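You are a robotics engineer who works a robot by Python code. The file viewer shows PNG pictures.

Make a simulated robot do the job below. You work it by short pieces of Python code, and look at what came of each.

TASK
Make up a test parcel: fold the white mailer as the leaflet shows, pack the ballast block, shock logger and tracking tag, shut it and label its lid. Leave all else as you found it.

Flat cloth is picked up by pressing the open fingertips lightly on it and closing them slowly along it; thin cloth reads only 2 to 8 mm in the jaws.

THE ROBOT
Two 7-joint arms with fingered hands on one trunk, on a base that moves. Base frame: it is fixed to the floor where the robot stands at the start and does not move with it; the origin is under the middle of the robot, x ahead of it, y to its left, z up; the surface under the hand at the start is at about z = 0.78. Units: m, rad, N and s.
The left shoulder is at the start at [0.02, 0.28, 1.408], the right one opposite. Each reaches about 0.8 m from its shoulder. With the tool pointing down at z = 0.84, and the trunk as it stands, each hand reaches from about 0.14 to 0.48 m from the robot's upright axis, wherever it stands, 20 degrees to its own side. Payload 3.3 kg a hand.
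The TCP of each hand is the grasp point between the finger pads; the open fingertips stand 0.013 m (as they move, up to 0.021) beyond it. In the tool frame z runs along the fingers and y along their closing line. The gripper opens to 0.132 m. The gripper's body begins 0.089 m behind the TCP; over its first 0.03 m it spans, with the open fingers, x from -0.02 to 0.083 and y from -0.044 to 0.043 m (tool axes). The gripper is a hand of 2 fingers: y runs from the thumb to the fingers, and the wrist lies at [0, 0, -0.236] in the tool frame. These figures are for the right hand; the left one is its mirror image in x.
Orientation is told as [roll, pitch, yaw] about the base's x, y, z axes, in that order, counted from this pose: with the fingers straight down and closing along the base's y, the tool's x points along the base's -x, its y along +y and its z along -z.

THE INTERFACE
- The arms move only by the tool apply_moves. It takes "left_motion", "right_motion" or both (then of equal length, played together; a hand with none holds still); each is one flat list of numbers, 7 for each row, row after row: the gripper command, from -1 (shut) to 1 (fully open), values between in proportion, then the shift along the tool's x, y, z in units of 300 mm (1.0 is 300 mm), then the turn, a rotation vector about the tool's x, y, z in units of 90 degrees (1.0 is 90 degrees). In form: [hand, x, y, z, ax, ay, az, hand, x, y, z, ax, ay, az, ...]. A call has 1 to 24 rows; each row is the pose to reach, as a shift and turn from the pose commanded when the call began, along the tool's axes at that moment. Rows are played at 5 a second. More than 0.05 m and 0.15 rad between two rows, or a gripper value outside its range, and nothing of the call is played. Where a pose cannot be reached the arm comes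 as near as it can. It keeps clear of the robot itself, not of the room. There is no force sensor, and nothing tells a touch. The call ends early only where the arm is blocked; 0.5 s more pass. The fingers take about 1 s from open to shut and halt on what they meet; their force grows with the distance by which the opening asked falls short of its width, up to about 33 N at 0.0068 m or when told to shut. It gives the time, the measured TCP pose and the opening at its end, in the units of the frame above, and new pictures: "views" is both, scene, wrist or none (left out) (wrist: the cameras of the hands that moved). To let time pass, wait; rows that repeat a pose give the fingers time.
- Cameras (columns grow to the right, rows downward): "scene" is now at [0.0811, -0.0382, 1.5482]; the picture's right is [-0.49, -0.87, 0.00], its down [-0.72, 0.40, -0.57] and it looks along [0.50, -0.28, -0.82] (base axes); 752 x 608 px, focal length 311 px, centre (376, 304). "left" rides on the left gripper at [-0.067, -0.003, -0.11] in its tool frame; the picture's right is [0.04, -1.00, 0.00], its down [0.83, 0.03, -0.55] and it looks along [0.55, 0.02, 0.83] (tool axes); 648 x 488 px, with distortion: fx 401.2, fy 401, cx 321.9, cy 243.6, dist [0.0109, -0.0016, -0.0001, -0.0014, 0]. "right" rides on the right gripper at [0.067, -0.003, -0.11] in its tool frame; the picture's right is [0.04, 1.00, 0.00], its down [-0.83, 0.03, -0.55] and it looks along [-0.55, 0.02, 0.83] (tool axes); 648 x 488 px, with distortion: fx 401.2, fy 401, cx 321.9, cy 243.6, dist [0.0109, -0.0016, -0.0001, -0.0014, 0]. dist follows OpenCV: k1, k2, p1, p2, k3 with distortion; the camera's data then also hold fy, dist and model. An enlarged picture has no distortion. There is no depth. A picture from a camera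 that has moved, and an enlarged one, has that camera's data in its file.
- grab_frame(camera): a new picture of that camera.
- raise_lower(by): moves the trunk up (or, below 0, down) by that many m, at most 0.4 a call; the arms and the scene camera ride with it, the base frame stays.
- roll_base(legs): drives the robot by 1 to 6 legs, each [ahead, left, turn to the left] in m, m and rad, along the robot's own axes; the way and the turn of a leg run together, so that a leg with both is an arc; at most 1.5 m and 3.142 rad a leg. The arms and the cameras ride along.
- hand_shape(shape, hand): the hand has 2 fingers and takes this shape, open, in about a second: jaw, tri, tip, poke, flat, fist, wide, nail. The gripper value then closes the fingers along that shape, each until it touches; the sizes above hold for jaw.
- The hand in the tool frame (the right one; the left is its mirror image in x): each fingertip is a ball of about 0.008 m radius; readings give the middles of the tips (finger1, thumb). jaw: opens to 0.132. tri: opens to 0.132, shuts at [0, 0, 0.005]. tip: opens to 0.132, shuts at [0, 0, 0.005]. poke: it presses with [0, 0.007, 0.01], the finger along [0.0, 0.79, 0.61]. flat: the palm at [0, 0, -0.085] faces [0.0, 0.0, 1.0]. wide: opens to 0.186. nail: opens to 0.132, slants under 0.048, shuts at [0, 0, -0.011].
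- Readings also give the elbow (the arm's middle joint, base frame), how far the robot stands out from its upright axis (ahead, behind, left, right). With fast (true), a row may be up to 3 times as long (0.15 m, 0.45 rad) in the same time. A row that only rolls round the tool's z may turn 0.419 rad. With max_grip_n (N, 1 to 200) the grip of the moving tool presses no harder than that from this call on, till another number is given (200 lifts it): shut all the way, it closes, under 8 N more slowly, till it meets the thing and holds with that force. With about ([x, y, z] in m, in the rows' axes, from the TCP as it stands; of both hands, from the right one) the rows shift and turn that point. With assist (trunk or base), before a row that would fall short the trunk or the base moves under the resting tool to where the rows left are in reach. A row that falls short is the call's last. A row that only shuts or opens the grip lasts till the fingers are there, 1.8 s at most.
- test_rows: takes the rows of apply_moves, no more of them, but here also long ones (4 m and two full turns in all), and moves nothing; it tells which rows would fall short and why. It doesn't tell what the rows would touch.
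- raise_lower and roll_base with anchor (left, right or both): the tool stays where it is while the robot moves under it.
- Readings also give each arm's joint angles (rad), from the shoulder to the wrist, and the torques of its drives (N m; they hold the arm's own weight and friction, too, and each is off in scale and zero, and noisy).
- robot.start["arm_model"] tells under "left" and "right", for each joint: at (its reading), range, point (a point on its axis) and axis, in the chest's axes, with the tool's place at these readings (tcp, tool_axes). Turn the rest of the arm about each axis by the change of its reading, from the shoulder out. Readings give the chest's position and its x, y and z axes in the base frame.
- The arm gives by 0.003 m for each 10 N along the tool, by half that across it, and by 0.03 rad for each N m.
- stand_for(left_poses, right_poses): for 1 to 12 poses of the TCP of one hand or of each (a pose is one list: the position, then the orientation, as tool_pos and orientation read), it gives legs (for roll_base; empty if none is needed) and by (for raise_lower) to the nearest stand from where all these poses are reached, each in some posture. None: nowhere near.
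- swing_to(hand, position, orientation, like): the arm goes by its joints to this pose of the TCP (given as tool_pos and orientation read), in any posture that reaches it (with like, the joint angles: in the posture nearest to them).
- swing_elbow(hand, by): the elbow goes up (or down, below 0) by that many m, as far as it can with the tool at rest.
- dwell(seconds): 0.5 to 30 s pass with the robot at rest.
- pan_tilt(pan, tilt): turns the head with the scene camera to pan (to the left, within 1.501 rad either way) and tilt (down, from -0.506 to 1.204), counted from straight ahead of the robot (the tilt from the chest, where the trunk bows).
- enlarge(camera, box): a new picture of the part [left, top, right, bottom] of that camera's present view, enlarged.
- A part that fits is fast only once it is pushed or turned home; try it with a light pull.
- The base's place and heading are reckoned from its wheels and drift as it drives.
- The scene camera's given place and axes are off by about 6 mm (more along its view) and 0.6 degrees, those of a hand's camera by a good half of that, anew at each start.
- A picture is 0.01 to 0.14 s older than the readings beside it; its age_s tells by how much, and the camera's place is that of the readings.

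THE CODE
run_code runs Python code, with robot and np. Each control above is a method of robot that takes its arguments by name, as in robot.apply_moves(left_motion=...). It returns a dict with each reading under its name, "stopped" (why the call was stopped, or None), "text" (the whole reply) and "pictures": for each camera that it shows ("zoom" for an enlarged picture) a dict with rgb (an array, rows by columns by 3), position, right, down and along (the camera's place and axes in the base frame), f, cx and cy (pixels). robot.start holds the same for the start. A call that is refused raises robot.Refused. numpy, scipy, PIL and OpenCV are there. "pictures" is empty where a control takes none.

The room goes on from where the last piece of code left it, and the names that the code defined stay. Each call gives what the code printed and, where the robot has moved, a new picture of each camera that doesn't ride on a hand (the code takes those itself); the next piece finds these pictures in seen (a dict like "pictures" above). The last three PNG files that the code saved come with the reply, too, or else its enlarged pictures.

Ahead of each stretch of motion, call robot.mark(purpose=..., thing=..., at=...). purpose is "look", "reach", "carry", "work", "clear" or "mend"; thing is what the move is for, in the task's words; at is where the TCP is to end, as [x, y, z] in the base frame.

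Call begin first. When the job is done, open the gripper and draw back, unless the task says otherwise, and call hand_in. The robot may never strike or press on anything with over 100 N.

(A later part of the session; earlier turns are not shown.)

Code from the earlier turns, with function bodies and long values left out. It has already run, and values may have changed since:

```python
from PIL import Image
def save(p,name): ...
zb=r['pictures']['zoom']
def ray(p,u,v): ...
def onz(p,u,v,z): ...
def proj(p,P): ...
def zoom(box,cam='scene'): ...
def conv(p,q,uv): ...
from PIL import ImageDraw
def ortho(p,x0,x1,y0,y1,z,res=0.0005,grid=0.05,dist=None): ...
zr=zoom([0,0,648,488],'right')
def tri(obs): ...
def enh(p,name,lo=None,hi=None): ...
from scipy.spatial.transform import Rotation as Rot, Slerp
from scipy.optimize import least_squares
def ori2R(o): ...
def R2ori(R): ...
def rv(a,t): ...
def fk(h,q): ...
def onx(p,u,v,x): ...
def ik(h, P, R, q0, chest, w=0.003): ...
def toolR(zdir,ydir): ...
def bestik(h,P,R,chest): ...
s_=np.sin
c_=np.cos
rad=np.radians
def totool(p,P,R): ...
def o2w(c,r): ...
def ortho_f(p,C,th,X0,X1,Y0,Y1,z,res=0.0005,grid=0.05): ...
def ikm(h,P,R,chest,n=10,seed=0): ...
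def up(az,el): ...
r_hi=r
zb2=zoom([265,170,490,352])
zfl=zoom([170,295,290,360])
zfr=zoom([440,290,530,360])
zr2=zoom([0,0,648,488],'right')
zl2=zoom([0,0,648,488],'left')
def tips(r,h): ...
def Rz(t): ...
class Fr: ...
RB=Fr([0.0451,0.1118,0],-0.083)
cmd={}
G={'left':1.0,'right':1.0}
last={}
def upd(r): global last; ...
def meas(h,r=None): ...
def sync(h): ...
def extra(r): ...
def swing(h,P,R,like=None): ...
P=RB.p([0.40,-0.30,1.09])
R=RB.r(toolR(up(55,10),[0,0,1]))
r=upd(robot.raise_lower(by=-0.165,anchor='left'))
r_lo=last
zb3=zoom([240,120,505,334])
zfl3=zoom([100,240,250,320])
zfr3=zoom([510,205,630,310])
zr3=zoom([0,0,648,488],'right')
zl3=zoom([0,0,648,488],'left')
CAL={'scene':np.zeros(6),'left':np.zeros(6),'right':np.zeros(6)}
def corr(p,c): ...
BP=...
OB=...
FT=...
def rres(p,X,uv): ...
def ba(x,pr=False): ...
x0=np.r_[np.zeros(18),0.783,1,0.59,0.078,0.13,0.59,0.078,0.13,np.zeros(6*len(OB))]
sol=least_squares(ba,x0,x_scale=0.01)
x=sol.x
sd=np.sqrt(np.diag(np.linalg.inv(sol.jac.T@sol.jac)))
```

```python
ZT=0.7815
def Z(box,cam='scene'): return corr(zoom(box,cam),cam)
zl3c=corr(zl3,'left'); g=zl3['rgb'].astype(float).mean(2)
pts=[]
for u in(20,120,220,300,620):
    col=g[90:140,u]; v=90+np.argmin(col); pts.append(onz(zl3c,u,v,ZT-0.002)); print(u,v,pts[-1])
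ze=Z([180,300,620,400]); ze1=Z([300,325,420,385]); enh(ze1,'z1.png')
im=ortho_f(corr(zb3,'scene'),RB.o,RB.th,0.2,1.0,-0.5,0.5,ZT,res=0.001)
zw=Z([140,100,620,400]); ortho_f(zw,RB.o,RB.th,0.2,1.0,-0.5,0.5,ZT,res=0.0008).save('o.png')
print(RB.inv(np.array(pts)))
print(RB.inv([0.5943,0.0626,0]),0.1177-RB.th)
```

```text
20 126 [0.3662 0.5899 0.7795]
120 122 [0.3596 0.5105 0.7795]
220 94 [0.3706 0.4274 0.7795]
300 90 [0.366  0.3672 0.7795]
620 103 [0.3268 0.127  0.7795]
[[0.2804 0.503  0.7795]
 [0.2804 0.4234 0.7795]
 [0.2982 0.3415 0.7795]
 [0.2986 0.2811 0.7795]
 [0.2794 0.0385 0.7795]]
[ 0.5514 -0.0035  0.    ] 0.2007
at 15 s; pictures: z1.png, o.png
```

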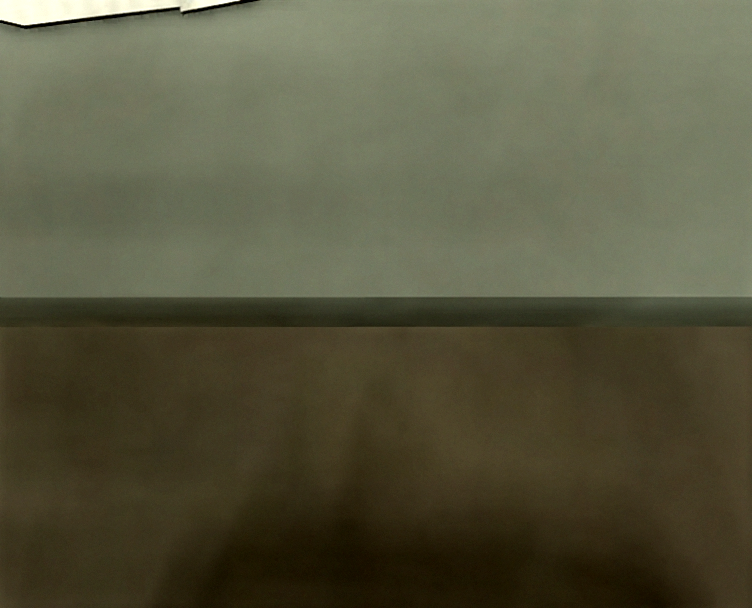

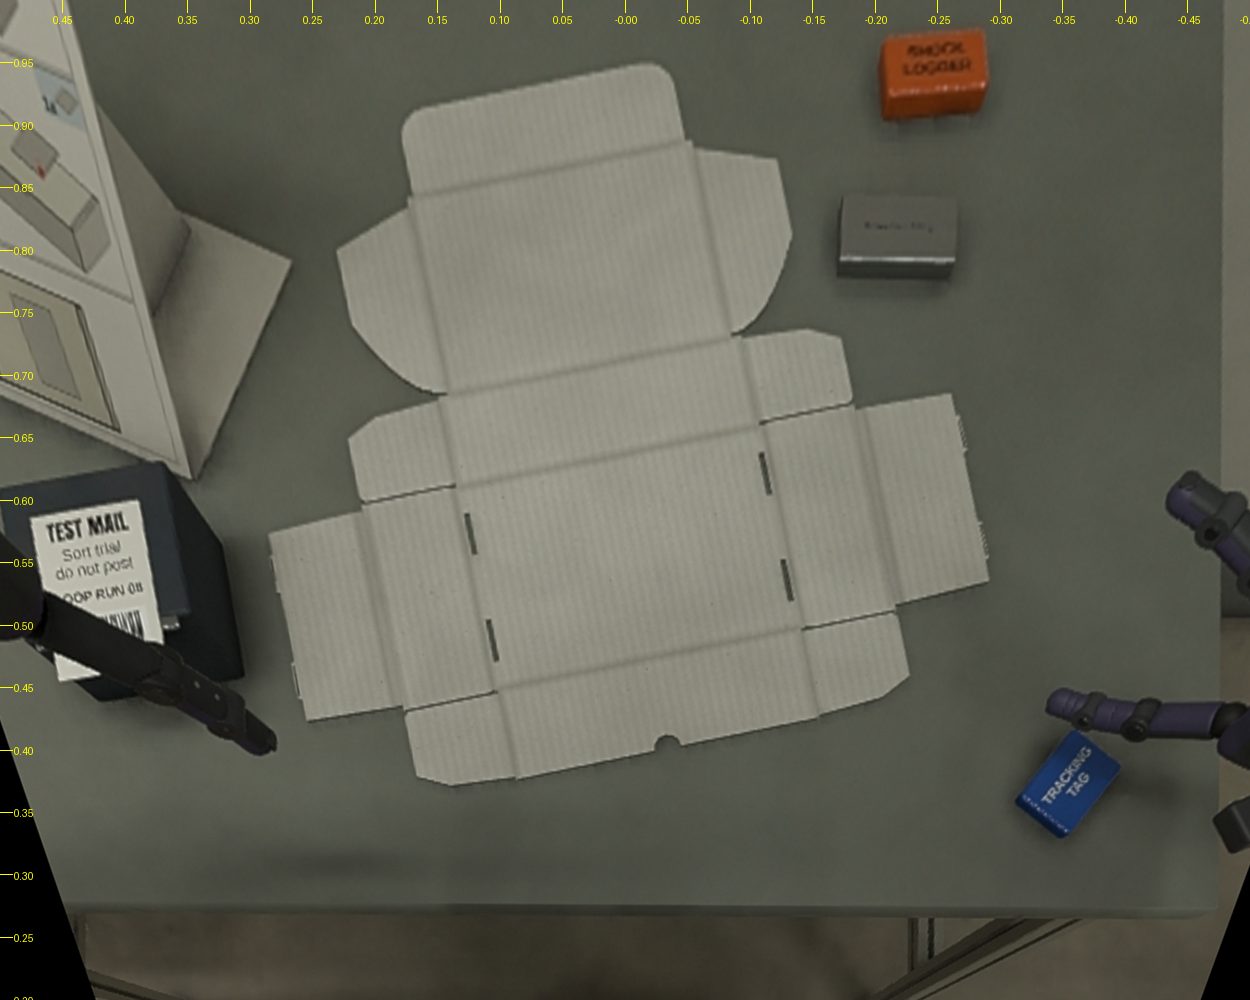

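```python
def gval(w): return float(np.clip(2*w/0.132-1,-1,1))
def slerp(Ra,Rb,t): return Ra@Rot.from_rotvec(t*Rot.from_matrix(Ra.T@Rb).as_rotvec()).as_matrix()
def ang(Ra,Rb): return np.linalg.norm(Rot.from_matrix(Ra.T@Rb).as_rotvec())
def path(h,wps,v=0.035,w=0.12,n=None,start=None,smooth=True,ease=True):
    """wps: (P,R,g); returns rows along a rounded polyline"""
    K=[start or (cmd[h][0],cmd[h][1],G[h])]+[(np.array(a[0],float),a[1],a[2]) for a in wps]
    T=[0]
    for a,b in zip(K[:-1],K[1:]): T.append(T[-1]+max(np.linalg.norm(a[0]-b[0])/v,ang(a[1],b[1])/w,abs(a[2]-b[2])/0.45,1e-3))
    T=np.array(T)
    def at(t):
        t=min(max(t,0),T[-1]); i=min(np.searchsorted(T,t,side='right')-1,len(K)-2); u=(t-T[i])/(T[i+1]-T[i])
        return K[i][0]+(K[i+1][0]-K[i][0])*u, slerp(K[i][1],K[i+1][1],u), K[i][2]+(K[i+1][2]-K[i][2])*u
    N=n or int(np.ceil(T[-1]))+(1 if ease else 0)
    if ease and N>=4:
        wt=np.ones(N); wt[0]=0.55; wt[-1]=0.45
    else: wt=np.ones(N)
    ts=np.cumsum(wt)/wt.sum()*T[-1]; rows=[]
    for t in ts:
        P,R,g=at(t); dlt=min(0.8,t,T[-1]-t)
        if smooth and dlt>0: P=(at(t-dlt)[0]+P+at(t+dlt)[0])/3
        rows.append((P,R,g))
    return rows
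def flat(h,rows):
    P0,R0_=cmd[h]; out=[]
    for P,R,g in rows:
        out+=[float(g)]+list(R0_.T@(P-P0)/0.3)+list(Rot.from_matrix(R0_.T@R).as_rotvec()/(np.pi/2))
    return [float(a) for a in out]
def pad(rows,n): return rows+[rows[-1]]*(n-len(rows))
def test(L=None,R=None):
    kw={}; n=max(len(L or []),len(R or []))
    idx=np.unique(np.round(np.linspace(0,n-1,min(n,24))).astype(int))
    if L: L=pad(L,n); kw['left_motion']=flat('left',[L[i] for i in idx])
    if R: R=pad(R,n); kw['right_motion']=flat('right',[R[i] for i in idx])
    t=robot.test_rows(**kw); print('TEST',t['text']); return t
def rep(hs=('left','right')):
    for h in hs:
        P,R=meas(h); print(h,'RB',RB.inv(P),'err mm',(RB.R.T@(P-cmd[h][0])*1000).round(1),'rot',(RB.R.T@Rot.from_matrix(R@cmd[h][1].T).as_rotvec()).round(3),'w',last[h+'_width'],'\n   q',last[h+'_joint angles'],'tau',last[h+'_joint torques'],'tips',last[h+'_fingertips'])
def play(L=None,R=None,**kw0):
    n=max(len(L or []),len(R or [])); D={}
    if L: D['left']=pad(L,n)
    if R: D['right']=pad(R,n)
    k=int(np.ceil(n/24)); cuts=np.round(np.linspace(0,n,k+1)).astype(int)
    for a,b in zip(cuts[:-1],cuts[1:]):
        kw=dict(kw0)
        for h in D: kw[h+'_motion']=flat(h,D[h][a:b])
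        r=upd(robot.apply_moves(**kw)); ex=extra(r)
        for h in D: cmd[h]=(D[h][b-1][0],D[h][b-1][1]); G[h]=D[h][b-1][2]
        bad=r['stopped'] or any(np.linalg.norm(meas(h)[0]-cmd[h][0])>0.012 for h in D)
        if ex or bad: print('!!',r['stopped'],ex)
        if bad: rep(D.keys()); raise RuntimeError('short at rows %d-%d'%(a,b))
    rep(D.keys()); print('t',r['time'],'chest',r['chest position']); return r
def tcp_for(tip,R,off): return np.asarray(tip,float)-R@np.asarray(off,float)
B0=Fr([0.5943,0.0626,0.7844],0.1177)
def Lpose(F,X,Y,h,lean):
    R=F.r(toolR(up(0,90-lean),[0,1,0])); return tcp_for(F.p([X,Y,0.008+h]),R,[0,0,0.005]),R
P1,R1=Lpose(B0,-0.068,0.035,0.012,28)
Pm,Rm=Lpose(B0,-0.09,0.07,0.07,24)
L=path('left',[(Pm,Rm,1),(P1,R1,1)],v=0.04)
print(len(L)); t=test(L=L)
```

```text
10
TEST left hand would fall short: row 10 (row 10: the arm would meet the robot's body; short by 0.018 m and 0.017 rad; another posture of the arm reaches the last pose; with assist the robot looks for a place from which the rows are in reach)
left fingertips at the last pose, as now bent (base frame): [[0.513, 0.163, 0.804], [0.531, 0.015, 0.804]]
at 15 s; pictures: scene
```

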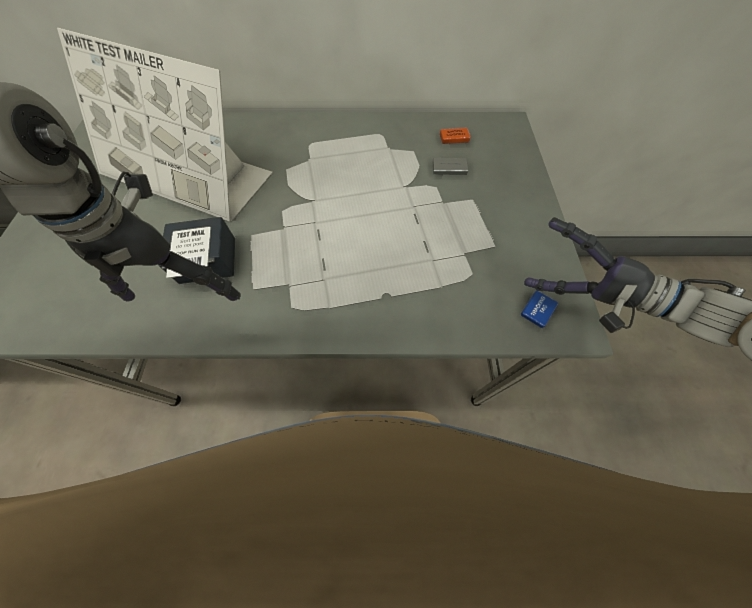

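```python
def Bat(s):
    c0=RB.inv(B0.o); c1=np.array([0.325,-0.003,0.7844])
    return Fr(RB.p(c0+(c1-c0)*s),B0.th+(RB.th-B0.th)*s)
def Lp(F,X,Y,h,lean,az):
    R=F.r(toolR(up(az,90-lean),[-s_(rad(az)),c_(rad(az)),0])); return tcp_for(F.p([X,Y,0.008+h]),R,[0,0,0.005]),R
def tq(L=None,R=None):
    import io,contextlib
    with contextlib.redirect_stdout(io.StringIO()): t=test(L,R)
    return ' | '.join(l for l in t['text'].split('\n') if 'fingertips at' not in l)[:330]
for (X,Y,az,l0_,l1_) in [(-0.068,0.035,0,40,10),(-0.068,0.035,0,40,0),(-0.068,0.035,0,48,15),(-0.068,0.07,0,35,10),(-0.033,0.04,-28,40,20),(-0.033,0.04,-28,35,10),(-0.025,0.05,-35,40,20)]:
    L=path('left',[(*Lp(B0,X-0.02,Y+0.04,0.07,l0_-5,az),1),(*Lp(B0,X,Y,0.0,l0_,az),1)],v=0.04,w=0.14)
    n=len(L)
    L+=[(*Lp(Bat(s),X,Y,0,l0_+(l1_-l0_)*s,az),1) for s in np.linspace(0.1,1,10)]
    print((X,Y,az,l0_,l1_),n,tq(L))
```

```text
(-0.068, 0.035, 0, 40, 10) 11 left hand would fall short: row 10 (row 10: the arm would meet the robot's body; short by 0.037 m and 0.035 rad; another posture of the arm reaches the last pose; with assist the robot looks for a place from which the rows are in reach)
(-0.068, 0.035, 0, 40, 0) 11 left hand would fall short: row 10 (row 10: the arm would meet the robot's body; short by 0.037 m and 0.035 rad; another posture of the arm reaches the last pose; with assist the robot looks for a place from which the rows are in reach)
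(-0.068, 0.035, 0, 48, 15) 11 left hand would fall short: row 9, 10, 11 (row 9: the arm would meet the robot's body; short by 0.024 m and 0.035 rad; another posture of the arm reaches the last pose; with assist the robot looks for a place from which the rows are in reach)
(-0.068, 0.07, 0, 35, 10) 10 every row is in reach
(-0.033, 0.04, -28, 40, 20) 11 every row is in reach
(-0.033, 0.04, -28, 35, 10) 11 every row is in reach
(-0.025, 0.05, -35, 40, 20) 11 every row is in reach
at 15 s; pictures: scene
```

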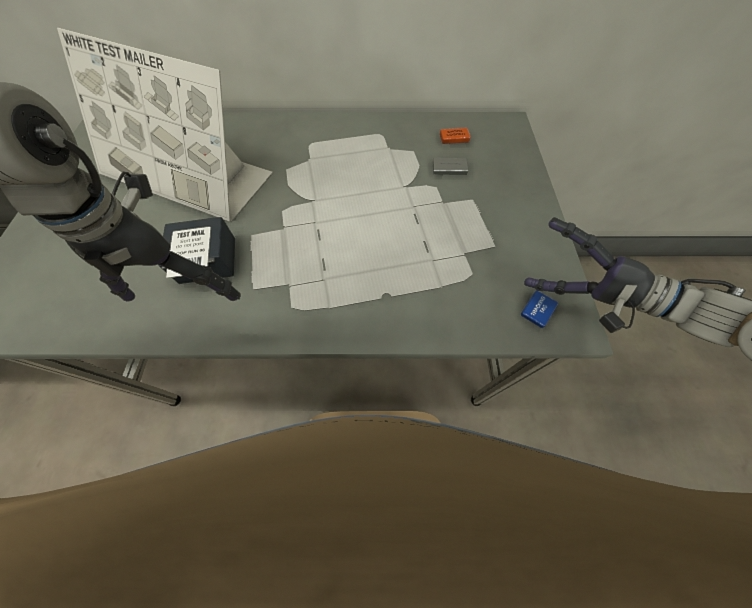

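```python
X_,Y_,AZ=-0.033,0.04,-28
P1,R1=Lp(B0,X_,Y_,0.004,35,AZ)
robot.mark(purpose="reach", thing="white mailer", at=list(P1))
L=path('left',[(*Lp(B0,X_-0.02,Y_+0.04,0.07,30,AZ),1),(*Lp(B0,X_,Y_,0.012,35,AZ),1)],v=0.04,w=0.13)+[(P1,R1,1)]
play(L=L); print(B0.inv(tips(last,'left')))
```

```text
!! None ["left joints allow a turn about the tool's z of: [1.222, -4.712]"]
left RB [0.5095 0.0301 0.801 ] err mm [1.1 0.2 0.5] rot [-0.003  0.005  0.002] w 0.132 
   q [1.377, 0.002, -2.079, 1.271, -0.66, -0.562, -2.238] tau [14.45, -1.74, 4.34, 0.11, 0.66, -0.33, 0.0] tips [[0.0002, 0.0746, 0.0048], [-0.0001, -0.0759, 0.0049]]
t 18.2 chest [0.0537, 0.1073, 1.2386]
[[ 0.0028  0.106   0.0122]
 [-0.0673 -0.0271  0.0129]]
at 18 s; pictures: scene
```

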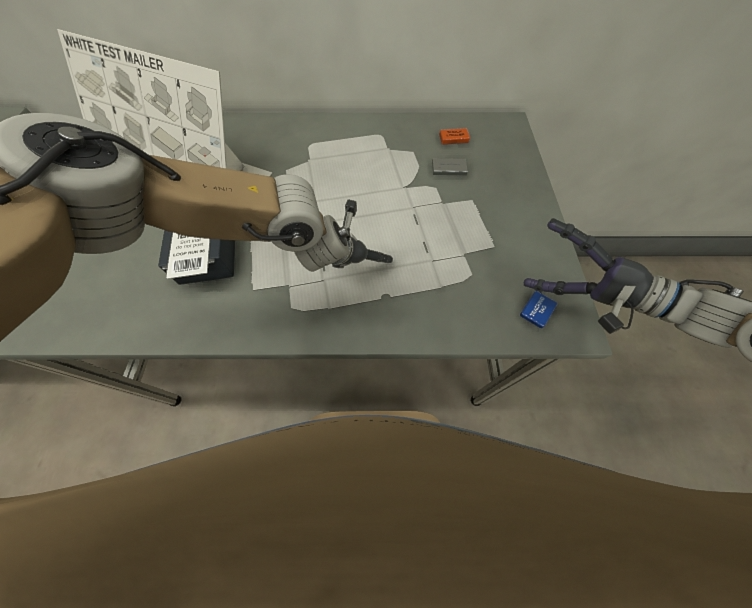

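```python
def force(h,r0,r1):
    q=np.array(r1[h+'_joint angles']); p,R,pts,axs=fk(h,q); Rc=np.array(r1['chest axes']).T
    J=np.array([np.cross(a,p-pt) for a,pt in zip(axs,pts)])
    dt=np.array(r1[h+'_joint torques'])-np.array(r0[h+'_joint torques'])
    w=np.array([1,1,1,1,2,2,2])
    F=np.linalg.lstsq(J*w[:,None],dt*w,rcond=None)[0]
    return RB.R.T@Rc@F
r_free=last
robot.mark(purpose="work", thing="white mailer", at=list(Lp(B0,X_,Y_,-0.002,35,AZ)[0]))
play(L=[(*Lp(B0,X_,Y_,0.0,35,AZ),1),(*Lp(B0,X_,Y_,-0.0025,35,AZ),1)])
print(B0.inv(tips(last,'left')),force('left',r_free,last))
zl4=Z([0,0,648,488],'left'); save(zl4,'l.png')
```

```text
!! None ["left joints allow a turn about the tool's z of: [1.047, -4.538]"]
left RB [0.5079 0.03   0.7951] err mm [-0.5  0.1  1.1] rot [-0.002  0.001  0.001] w 0.132 
   q [1.363, -0.009, -2.089, 1.25, -0.642, -0.564, -2.246] tau [12.47, -1.87, 3.59, 0.16, 0.45, 0.19, 0.0] tips [[0.0001, 0.0751, 0.0054], [-0.0001, -0.0759, 0.0049]]
t 18.9 chest [0.0534, 0.1072, 1.2387]
[[ 0.0019  0.1064  0.006 ]
 [-0.069  -0.0269  0.0069]] [ 0.993  -1.0663 -5.0991]
at 19 s; pictures: scene, l.png
```

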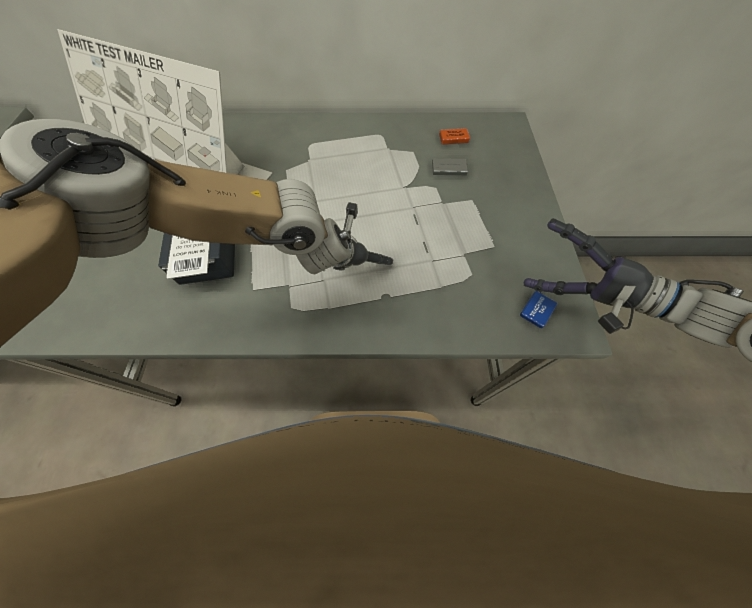

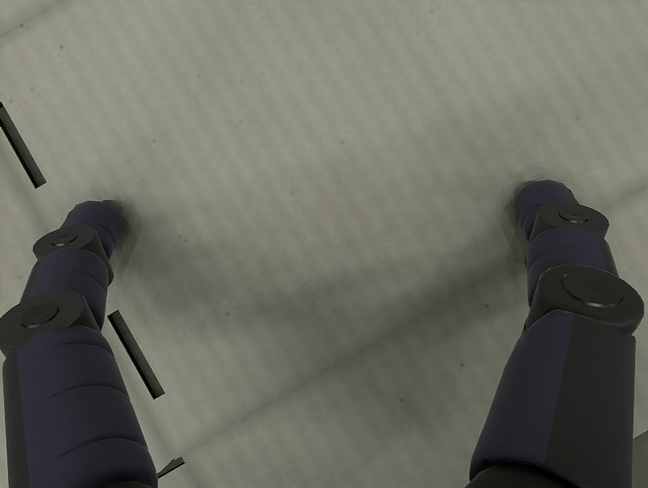

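```python
def T4(R=np.eye(3),t=(0,0,0)):
    M=np.eye(4); M[:3,:3]=R; M[:3,3]=t; return M
def hinge(p,a,t):
    R=rv(a,rad(t)); p=np.array(p,float); return T4(R,p-R@p)
def ap(M,P): P=np.asarray(P,float); return P@M[:3,:3].T+M[:3,3]
HZ=-0.0015
def box_frames(A):
    g=lambda k:A.get(k,0.)
    M={'base':hinge([A.get('px',-0.047),0,-0.003],[0,-1,0],g('tilt'))}
    M['front']=M['base']@hinge([-0.082,0,HZ],[0,1,0],g('front'))
    M['back']=M['base']@hinge([0.082,0,HZ],[0,-1,0],g('back'))
    M['lid']=M['back']@hinge([0.155,0,HZ],[0,-1,0],g('lid'))
    M['tuck']=M['lid']@hinge([0.314,0,HZ],[0,-1,0],g('tuck'))
    for s,n in((1,'L'),(-1,'R')):
        M['fe'+n]=M['front']@hinge([0,s*0.1235,HZ],[s,0,0],g('fe'+n))
        M['be'+n]=M['back']@hinge([0,s*0.1235,HZ],[s,0,0],g('be'+n))
        M['dust'+n]=M['lid']@hinge([0,s*0.115,HZ],[s,0,0],g('dust'+n))
        M['side'+n]=M['base']@hinge([0,s*0.1265,HZ],[s,0,0],g('side'+n))
        M['sp'+n]=M['side'+n]@hinge([0,s*0.2,HZ],[s,0,0],g('in'+n)/2)
        M['in'+n]=M['sp'+n]@hinge([0,s*0.2068,HZ],[s,0,0],g('in'+n)/2)
    return M
PANEL={'base':[(-.082,-.1265),(.082,-.1265),(.082,.1265),(-.082,.1265)],'front':[(-.082,-.1235),(-.154,-.1235),(-.154,.1235),(-.082,.1235)],
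'back':[(.082,-.1235),(.155,-.1235),(.155,.1235),(.082,.1235)],'lid':[(.155,-.115),(.314,-.115),(.314,.115),(.155,.115)],
'tuck':[(.314,-.11),(.362,-.11),(.375,-.104),(.381,-.092),(.381,.092),(.375,.104),(.362,.11),(.314,.11)]}
for s,n in((1,'L'),(-1,'R')):
    ear=[(.0855,.1235),(.0855,.195),(.09,.2),(.137,.2),(.149,.175),(.152,.1235)]
    PANEL['fe'+n]=[(-a,s*b) for a,b in ear]; PANEL['be'+n]=[(a,s*b) for a,b in ear]
    PANEL['dust'+n]=[(a,s*b) for a,b in[(.157,.115),(.16,.13),(.175,.148),(.2,.166),(.225,.179),(.285,.179),(.307,.115)]]
    PANEL['side'+n]=[(a,s*b) for a,b in[(-.083,.1265),(-.083,.2),(.083,.2),(.083,.1265)]]
    PANEL['sp'+n]=[(a,s*b) for a,b in[(-.079,.2),(-.079,.2068),(.079,.2068),(.079,.2)]]
    PANEL['in'+n]=[(a,s*b) for a,b in[(-.079,.2068),(-.0755,.277),(.0755,.277),(.079,.2068)]]
def bpt(F,A,k,xy,z=0.): return F.p(ap(box_frames(A)[k],[xy[0],xy[1],z]))
def overlay(p,F,A,name=None,gain=1.3,scale=1.5,pts=None,keys=None):
    im=Image.fromarray(np.clip(p['rgb']*float(gain),0,255).astype(np.uint8)); im=im.resize((int(im.width*scale),int(im.height*scale)),Image.BICUBIC); d=ImageDraw.Draw(im)
    M=box_frames(A)
    for k,poly in PANEL.items():
        if keys and k not in keys: continue
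        P=F.p(ap(M[k],np.c_[np.array(poly),np.zeros(len(poly))]))
        for a,b in zip(P,np.roll(P,-1,0)):
            S=np.linspace(a,b,8); S=S[(S-p['position'])@p['along']>0.02]
            if len(S)>1: d.line([tuple(u) for u in (proj(p,S)+0.5)*scale-0.5],fill=(255,0,0),width=1)
    if pts is not None:
        for u in (proj(p,np.array(pts))+0.5)*scale-0.5: d.ellipse([u[0]-3,u[1]-3,u[0]+3,u[1]+3],outline=(0,255,0))
    if name: im.save(name)
    return im
_extra=extra
def extra(r): return [l for l in _extra(r) if 'joints allow a turn' not in l]
ss=[0.03,0.1,0.2,0.3,0.4,0.5,0.58,0.62]
L=[(*Lp(Bat(s),X_,Y_,-0.003,35-20*s,AZ),1) for s in ss]
robot.mark(purpose="carry", thing="white mailer", at=list(Lp(Bat(1),X_,Y_,-0.003,15,AZ)[0]))
play(L=L)
z=Z([200,150,540,410]); overlay(z,Bat(0.62),{},'z.png')
zl4=Z([0,0,648,488],'left'); save(zl4,'l.png')
```

```text
left RB [0.373  0.035  0.7938] err mm [-0.3  0.1 -0.2] rot [ 0.001  0.    -0.001] w 0.1308 
   q [1.388, 0.033, -2.025, 1.674, -0.965, -0.613, -1.995] tau [10.98, -2.19, 4.37, 0.7, 0.37, -0.1, 0.1] tips [[-0.0003, 0.074, 0.0048], [0.0001, -0.0746, 0.0041]]
t 21.0 chest [0.0533, 0.1073, 1.2386]
at 21 s; pictures: scene, z.png, l.png
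```

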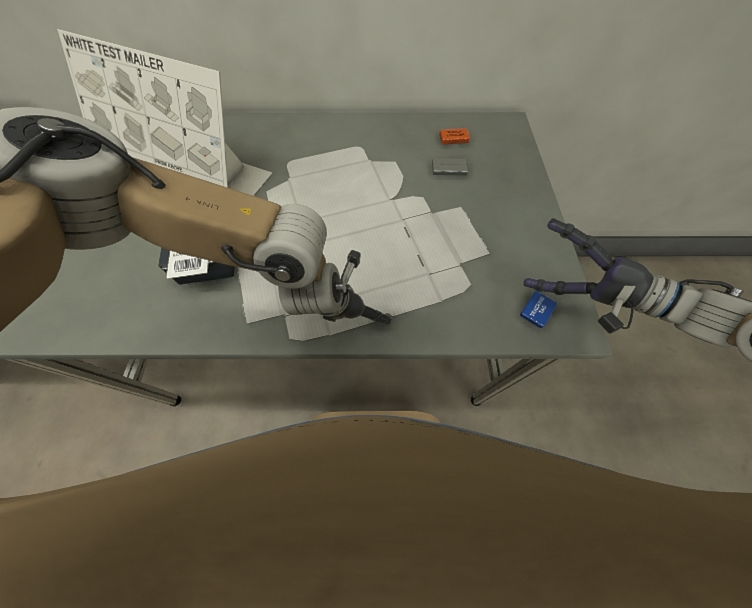

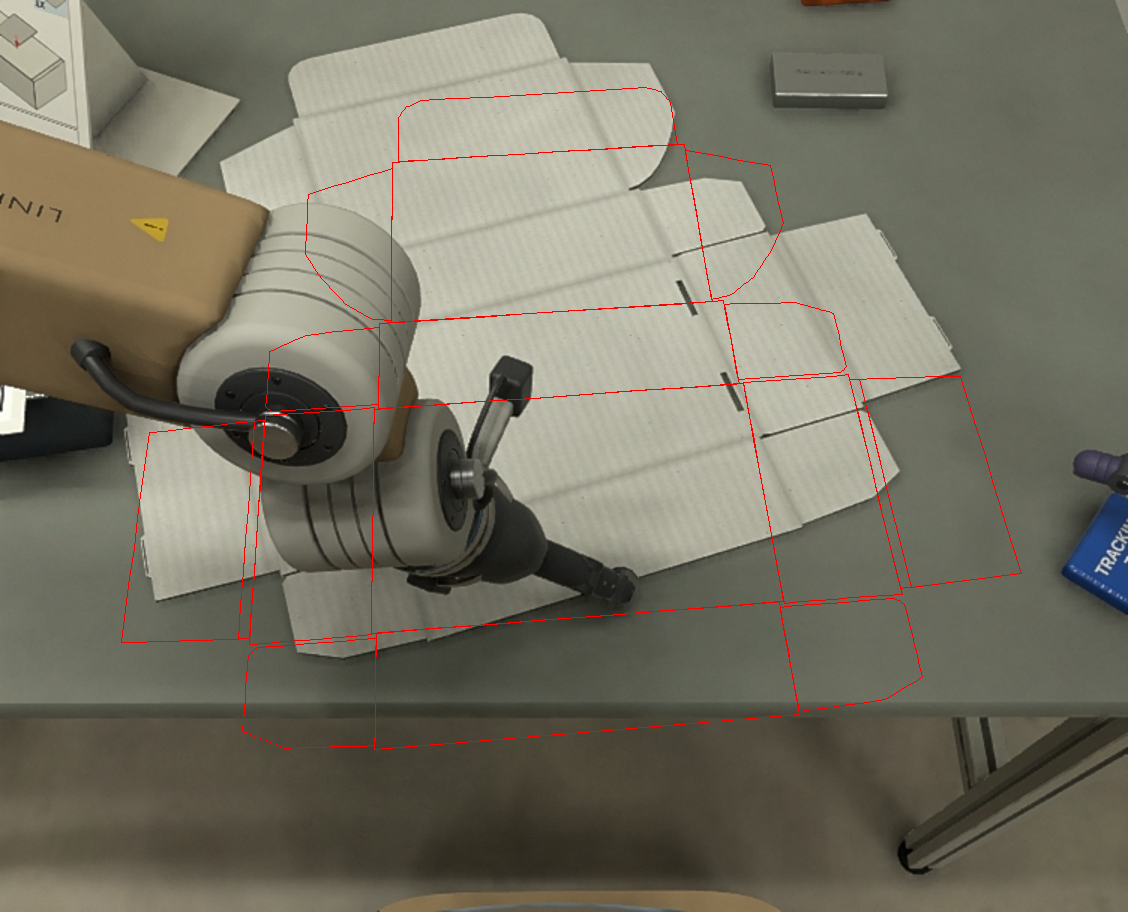

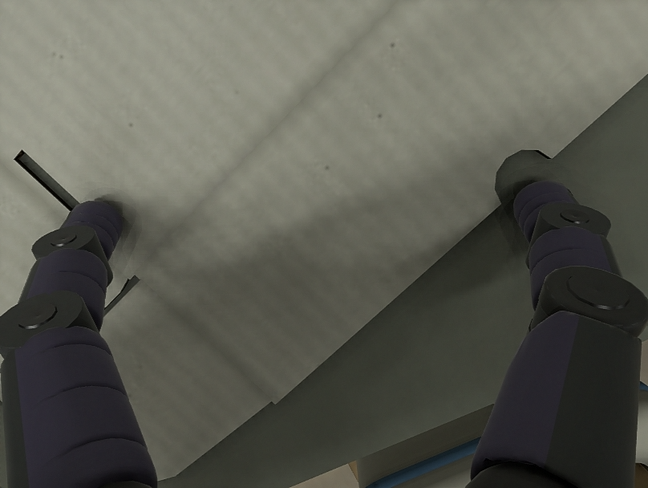

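```python
def fitpose(obs,F0,A=None,free=(),zfree=False,pr=True,fixpose=False):
    """obs: (pic,panel,(X,Y),(u,v),scale)"""
    A=dict(A or {})
    def un(x):
        F=Fr([x[0],x[1],F0.o[2]+x[3]],x[2]); B=dict(A); B.update({k:x[4+i] for i,k in enumerate(free)}); return F,B
    x0=np.r_[F0.o[:2],F0.th,0,[A.get(k,0.) for k in free]]
    def f(x):
        F,B=un(x); M=box_frames(B)
        rs=[rres(p,F.p(ap(M[k],[xy[0],xy[1],xy[2] if len(xy)>2 else 0])),(np.array(uv)+0.5)/sc-0.5) for p,k,xy,uv,sc in obs]
        return np.r_[np.ravel(rs),x[3]*(0.01 if zfree else 10),(x[:3]-x0[:3])*(10 if fixpose else 0.002),(x[4:]-x0[4:])*1e-6]
    s=least_squares(f,x0,x_scale=np.r_[0.01,0.01,0.05,0.01,np.ones(len(free))*5]); F,B=un(s.x)
    if pr: print('pose RB',RB.inv(F.o),'th deg',round(np.degrees(F.th-RB.th),2),{k:round(B[k],1) for k in free},'res mm',(np.linalg.norm(s.fun[:2*len(obs)].reshape(-1,2),axis=1)*1000).round(1))
    return F,B
B1,_=fitpose([(z,'base',BP['p3'],(866,214),1.5),(z,'base',BP['p4'],(960,369),1.5),(z,'base',BP['p2'],(156,599),1.5),(z,'base',BP['dR'],(650,64),1.5),(z,'base',BP['dL'],(220,163),1.5),(z,'base',BP['sRN'],(732,391),1.5),(z,'base',BP['eR'],(899,470),1.5)],B0,zfree=True)
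print(B1.inv(tips(last,'left')))
ov=overlay(zl4,B1,{},'l.png')
Bl,_=fitpose([(zl4,'base',(-0.026,0.1195),(19,155),1),(zl4,'base',(-0.154,0.1235),(274,404),1),(zl4,'base',(-0.144,0.0),(503,161),1),(zl4,'base',(-0.149,0.175),(176,476),1)],B1,zfree=True)
```

```text
pose RB [0.5011 0.0121 0.7834] th deg 18.0 {} res mm [0.2 0.5 0.2 0.2 0.3 0.2 0.5]
[[-0.0639  0.1153  0.0061]
 [-0.1632  0.0047  0.0065]]
pose RB [0.5001 0.0115 0.783 ] th deg 18.18 {} res mm [0.5 0.4 0.5 0.3]
at 21 s; pictures: l.png
```

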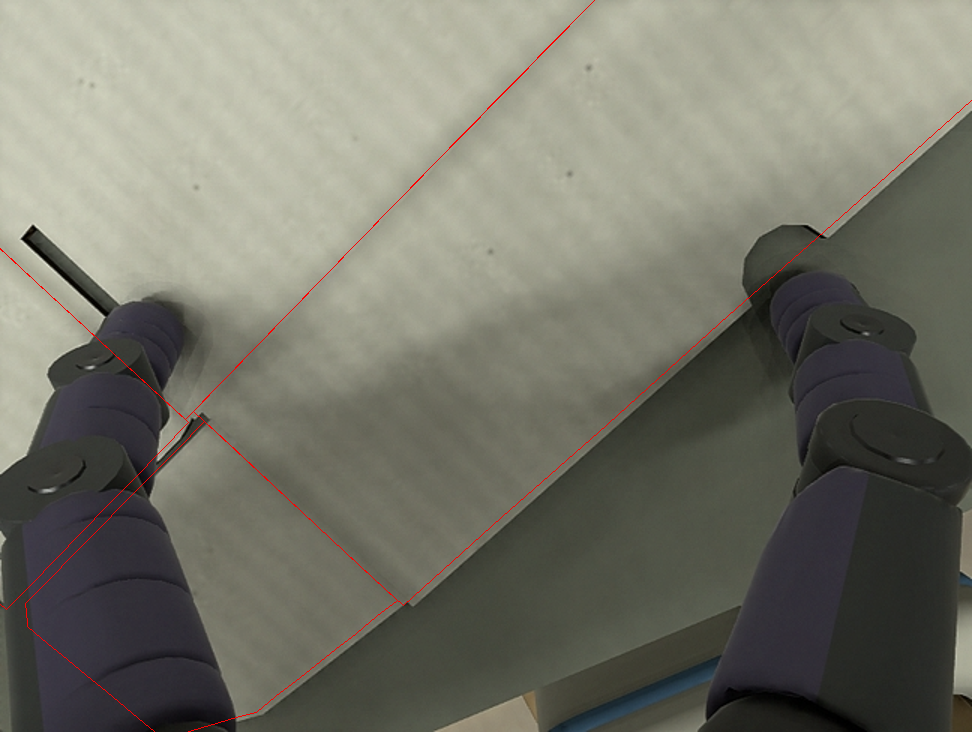

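```python
ZB=0.7832; ZT=0.7803
B1=Fr([B1.o[0]-0.0005,B1.o[1],ZB],B1.th+0.001)
def Bat(s,Fa=None):
    Fa=Fa or B1
    c0=RB.inv(Fa.o); c1=np.array([0.325,-0.003,ZB])
    return Fr(RB.p(c0+(c1-c0)*s),Fa.th+(RB.th-Fa.th)*s)
X_,Y_,AZ=-0.028,0.035,-33
robot.mark(purpose="mend", thing="white mailer", at=list(Lp(B1,X_,Y_,-0.005,32,AZ)[0]))
P,R=cmd['left']
L=path('left',[(P+[0.005,0,0.016],R,1),(*Lp(B1,X_,Y_,0.014,32,AZ),1),(*Lp(B1,X_,Y_,0.003,32,AZ),1)],v=0.03)
print(tq(L))
play(L=L); r_free=last
play(L=[(*Lp(B1,X_,Y_,-0.002,32,AZ),1),(*Lp(B1,X_,Y_,-0.0055,32,AZ),1)])
print(B1.inv(tips(last,'left')),force('left',r_free,last)); r_p=last
robot.mark(purpose="carry", thing="white mailer", at=list(Lp(Bat(1),X_,Y_,-0.0055,15,AZ)[0]))
L=[(*Lp(Bat(s),X_,Y_,-0.0055,32-17*s,AZ),1) for s in (0.02,0.06,0.11,0.16,0.21,0.25)]
play(L=L); print(force('left',r_free,last))
z=Z([200,150,540,410]); overlay(z,Bat(0.25),{},'z.png')
zl4=Z([0,0,648,488],'left'); overlay(zl4,Bat(0.25),{},'l.png')
```

```text
every row is in reach
left RB [0.4587 0.0369 0.7984] err mm [-1.8 -0.5 -0. ] rot [ 0.002  0.002 -0.004] w 0.1307 
   q [1.377, 0.024, -2.047, 1.447, -0.808, -0.656, -2.079] tau [12.74, -1.67, 4.51, 0.2, 0.48, -0.33, -0.03] tips [[-0.0002, 0.0741, 0.0056], [0.0001, -0.0746, 0.0041]]
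t 22.4 chest [0.0536, 0.1072, 1.2386]
left RB [0.4604 0.0377 0.7943] err mm [-0.2  0.4  4.4] rot [-0.001 -0.    -0.004] w 0.1316 
   q [1.368, 0.024, -2.058, 1.435, -0.782, -0.656, -2.093] tau [8.04, -1.26, 1.7, 0.76, 0.02, 1.11, 0.01] tips [[0.0, 0.0746, 0.0044], [0.0003, -0.075, 0.0049]]
t 23.3 chest [0.0526, 0.1081, 1.2392]
[[ 0.0125  0.098   0.0073]
 [-0.0694 -0.0272  0.0069]] [  0.1188  -0.7984 -11.5223]
left RB [0.4214 0.0355 0.7951] err mm [ 2.3 -1.1  5. ] rot [-0.002 -0.008  0.008] w 0.1307 
   q [1.381, 0.042, -2.046, 1.562, -0.859, -0.651, -2.053] tau [6.4, -3.37, 1.68, 2.32, -0.17, 2.09, 0.01] tips [[0.0, 0.0746, 0.0044], [0.0, -0.0741, 0.0052]]
t 24.9 chest [0.0528, 0.1072, 1.2384]
[-6.208  -0.6172 -9.7042]
at 25 s; pictures: scene, z.png, l.png
```

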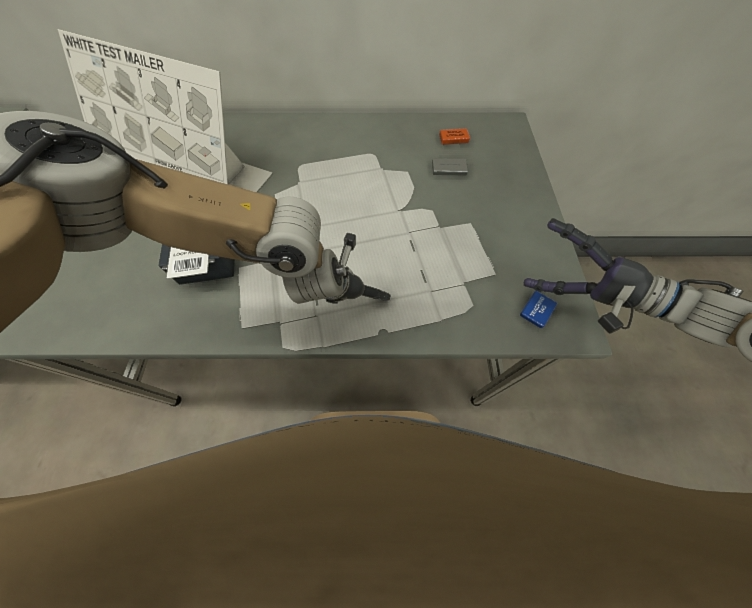

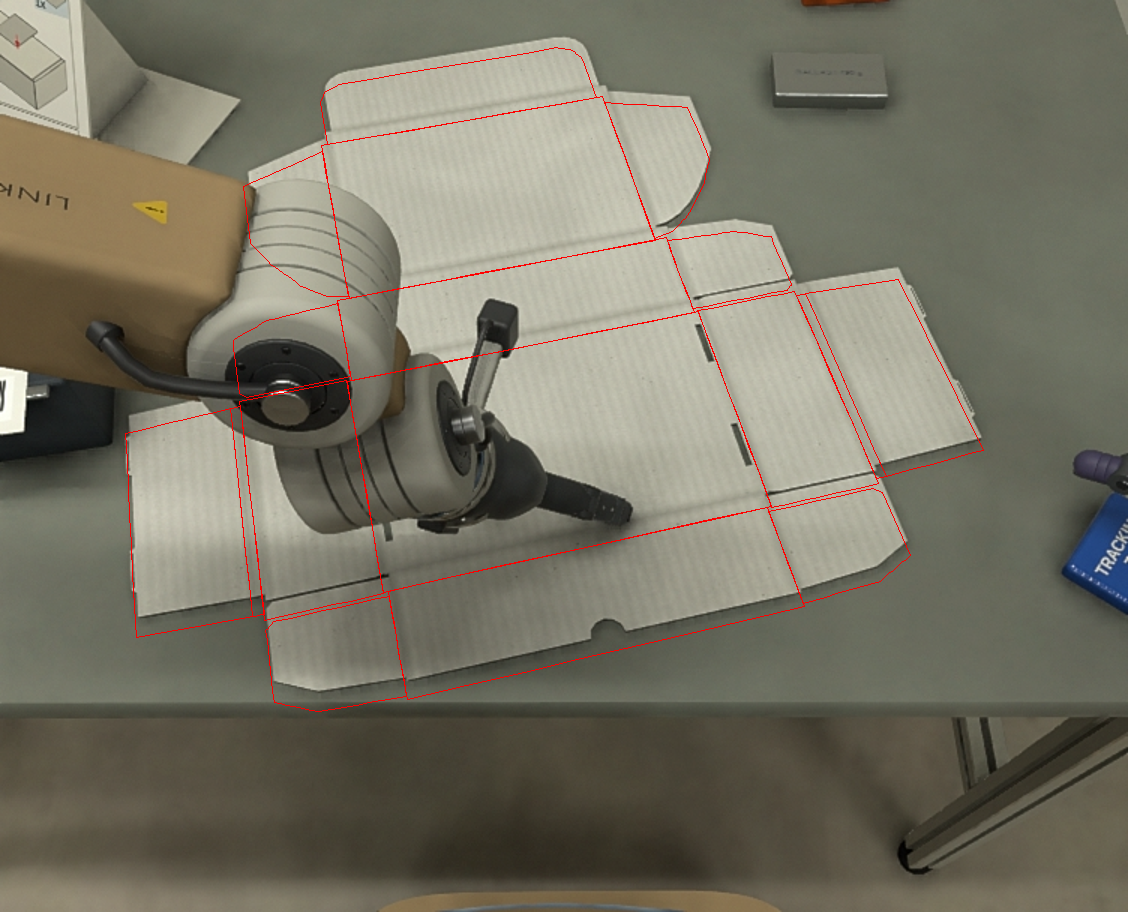

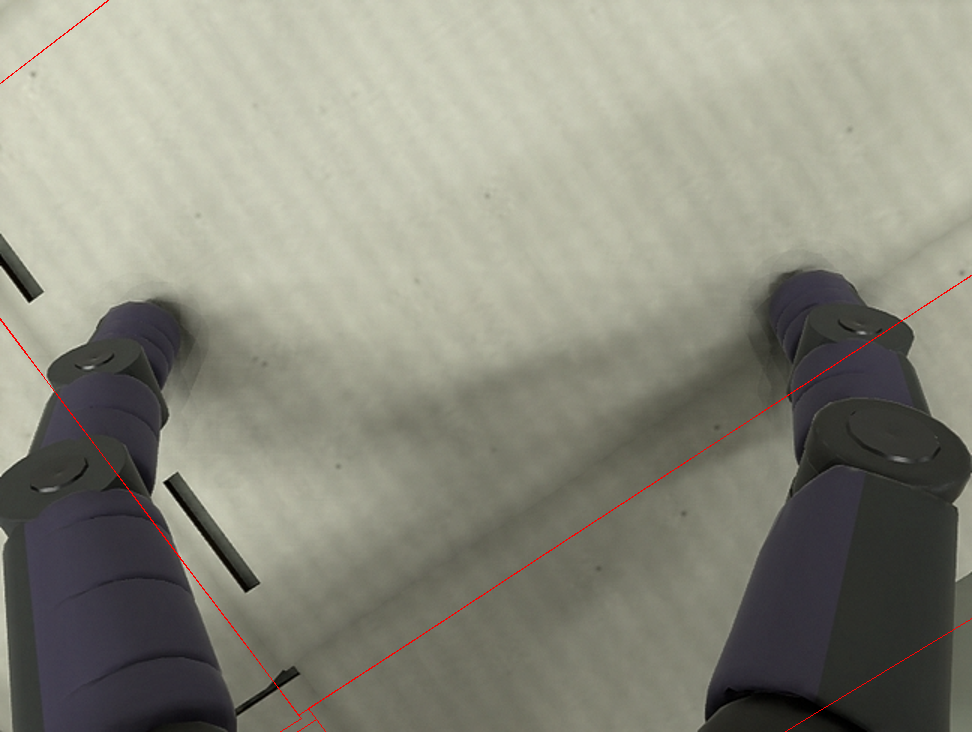

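```python
def findslots(p,F,A={},names=('sLF','sLN','sRF','sRN'),rad_=0.018):
    out=[]; g=p['rgb'].astype(float).mean(2)
    for k in names:
        X=bpt(F,A,'base',BP[k]); uv=proj(p,X); print(k,uv.round())
B2,_=fitpose([(z,'base',BP['p3'],(898,267),1.5),(z,'base',BP['p4'],(981,438),1.5),(z,'base',BP['p2'],(138,615),1.5),(z,'base',BP['p1'],(128,416),1.5),(z,'base',BP['dR'],(690,97),1.5),(z,'base',BP['dL'],(249,172),1.5),(z,'base',BP['sRN'],(741,443),1.5),(z,'base',BP['eR'],(907,541),1.5)],Bat(0.25))
print(B2.inv(tips(last,'left')))
# continue from the hand's commanded place on the blank
Pc,Rc_=cmd['left']; mid=B2.inv(Pc+Rc_@[0,0,0.005]); yv=B2.R.T@Rc_[:,1]; AZ=-np.degrees(np.arctan2(yv[0],yv[1])); X_,Y_=mid[:2]; print(X_,Y_,AZ)
L=[(*Lp(Bat(s,B2),X_,Y_,-0.006,27.75-12*s,AZ),1) for s in (0.04,0.12,0.22,0.32,0.42,0.52,0.60,0.65)]
play(L=L); print(force('left',r_free,last))
z=Z([200,170,540,430]); overlay(z,Bat(0.65,B2),{},'z.png')
zl4=Z([0,0,648,488],'left'); overlay(zl4,Bat(0.65,B2),{},'l.png')
```

```text
pose RB [0.4693 0.0085 0.7832] th deg 13.08 {} res mm [1.  0.8 0.4 1.4 0.5 0.6 0.4 0.5]
[[ 0.0009  0.0992  0.0081]
 [-0.0778 -0.027   0.0072]]
-0.04057175982527807 0.037425541751229814 -32.53536134717742
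left RB [0.3342 0.0359 0.7938] err mm [3.6 0.  3.9] rot [-0.004 -0.01   0.006] w 0.1306 
   q [1.386, 0.021, -2.032, 1.789, -1.026, -0.637, -1.932] tau [4.25, -2.76, 0.76, 2.63, 0.01, 2.39, 0.1] tips [[0.0003, 0.0741, 0.0047], [-0.0007, -0.0726, 0.0056]]
t 26.8 chest [0.0526, 0.1068, 1.2384]
[ -7.9821   0.414  -14.5869]
at 27 s; pictures: scene, z.png, l.png
```

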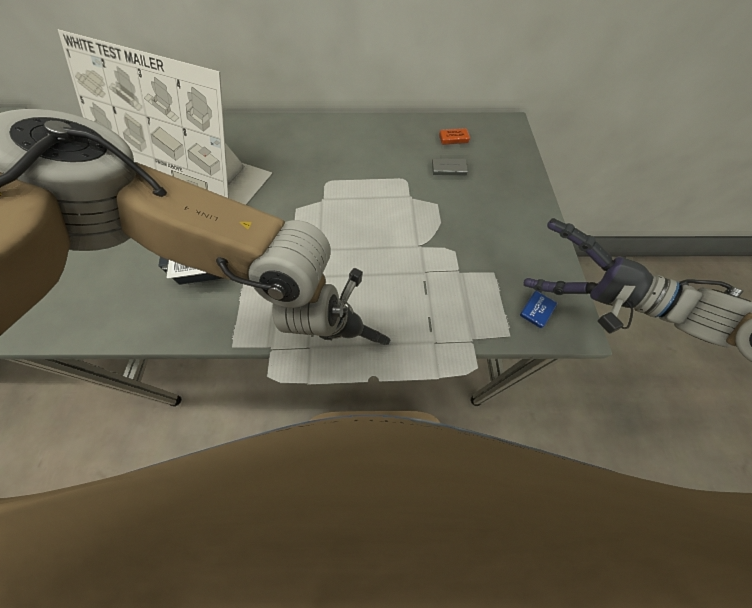

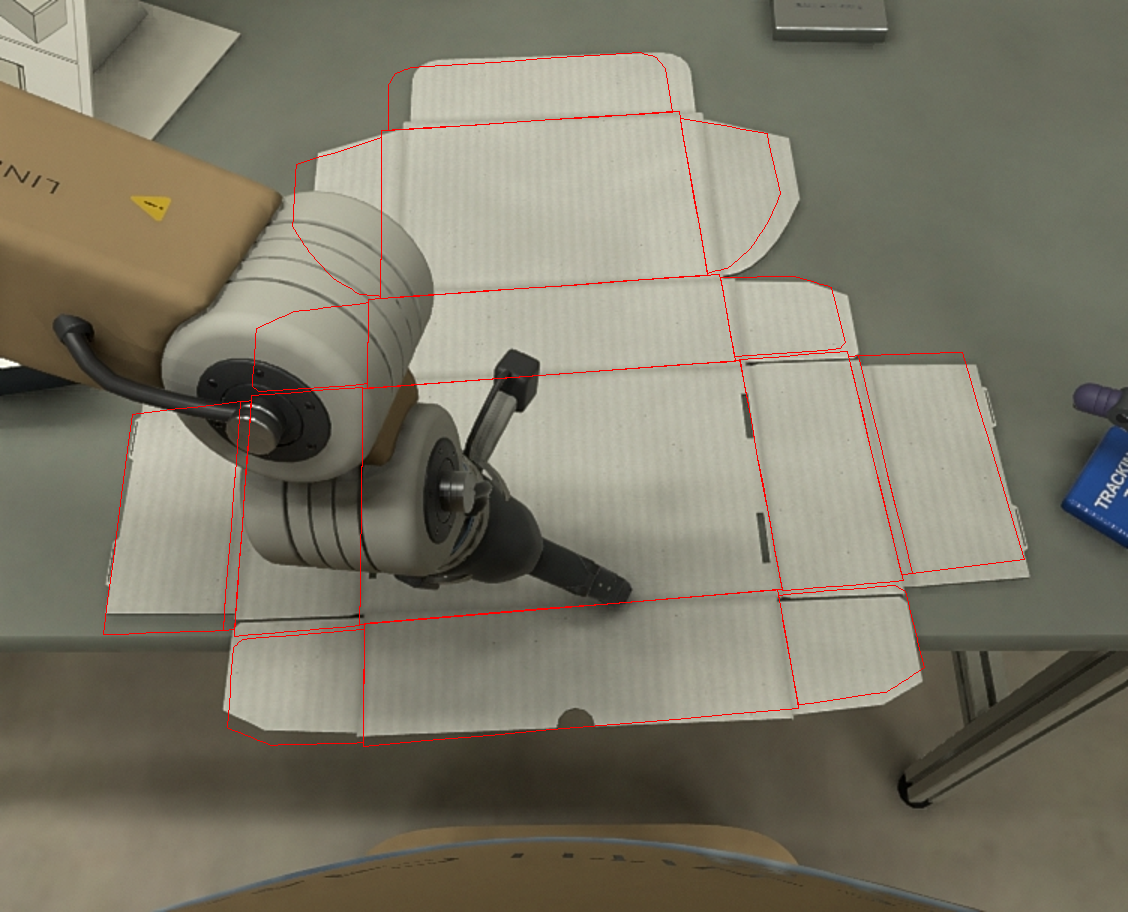

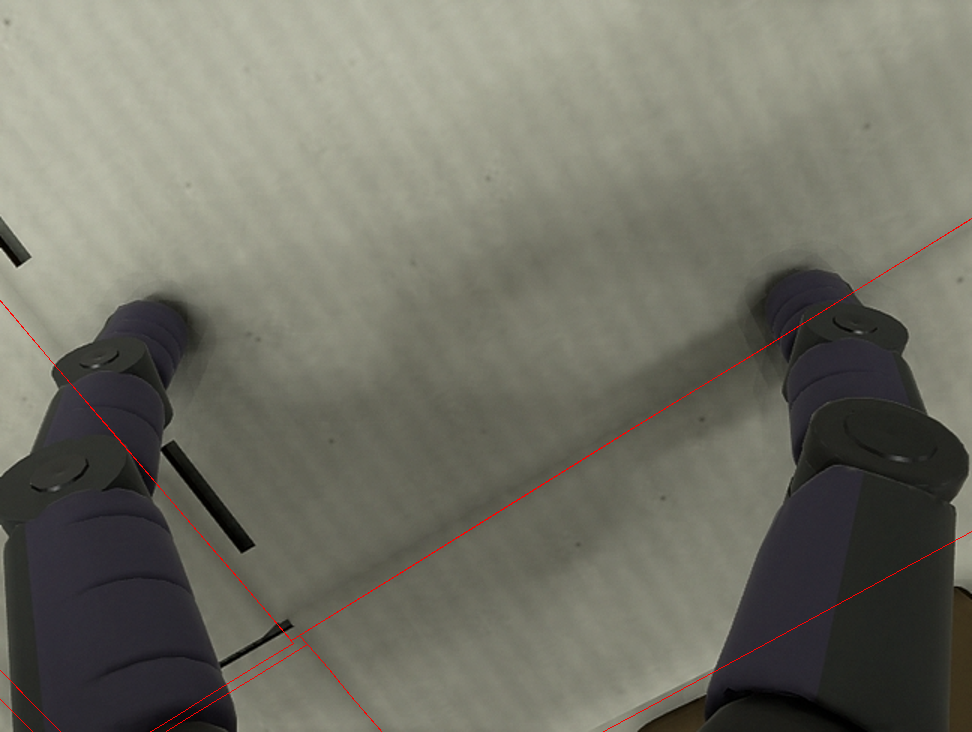

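```python
B3,_=fitpose([(z,'base',BP['p3'],(976,365),1.5),(z,'base',BP['p4'],(1029,576),1.5),(z,'base',BP['p2'],(106,613),1.5),(z,'base',BP['dR'],(790,138),1.5),(z,'base',BP['dL'],(318,153),1.5),(z,'base',BP['sRN'],(763,538),1.5),(z,'base',BP['eR'],(922,681),1.5),(z,'base',BP['eL'],(224,710),1.5)],Bat(0.65,B2))
print(B3.inv(tips(last,'left')))
Pc,Rc_=cmd['left']; mid=B3.inv(Pc+Rc_@[0,0,0.005]); yv=B3.R.T@Rc_[:,1]; AZ=-np.degrees(np.arctan2(yv[0],yv[1])); X_,Y_=mid[:2]; print(X_,Y_,AZ)
L=[(*Lp(Bat(s,B3),X_,Y_,-0.005,20-5*s,AZ),1) for s in (0.08,0.25,0.45,0.65,0.85,1.0)]
print(tq(L))
play(L=L); print(force('left',r_free,last))
z=Z([200,190,540,450]); overlay(z,Bat(1,B3),{},'z.png')
```

```text
pose RB [ 0.3771 -0.0021  0.7832] th deg 1.99 {} res mm [0.5 0.1 0.6 1.  1.  0.8 0.1 0.2]
[[-0.0038  0.1033  0.0061]
 [-0.0752 -0.0249  0.0055]]
-0.043754819427108245 0.03875323509425698 -29.94794944522314
every row is in reach
left RB [0.2807 0.037  0.7936] err mm [0.6 0.6 2.6] rot [ 0.001 -0.006  0.002] w 0.1319 
   q [1.396, -0.052, -2.039, 1.888, -1.14, -0.586, -1.761] tau [7.79, -2.48, 2.85, 1.63, 0.19, 1.05, 0.08] tips [[0.0009, 0.0747, 0.0048], [0.0001, -0.0766, 0.0042]]
t 28.5 chest [0.0529, 0.1067, 1.2363]
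[-5.1531  1.0433 -7.6335]
at 28 s; pictures: scene, z.png
```

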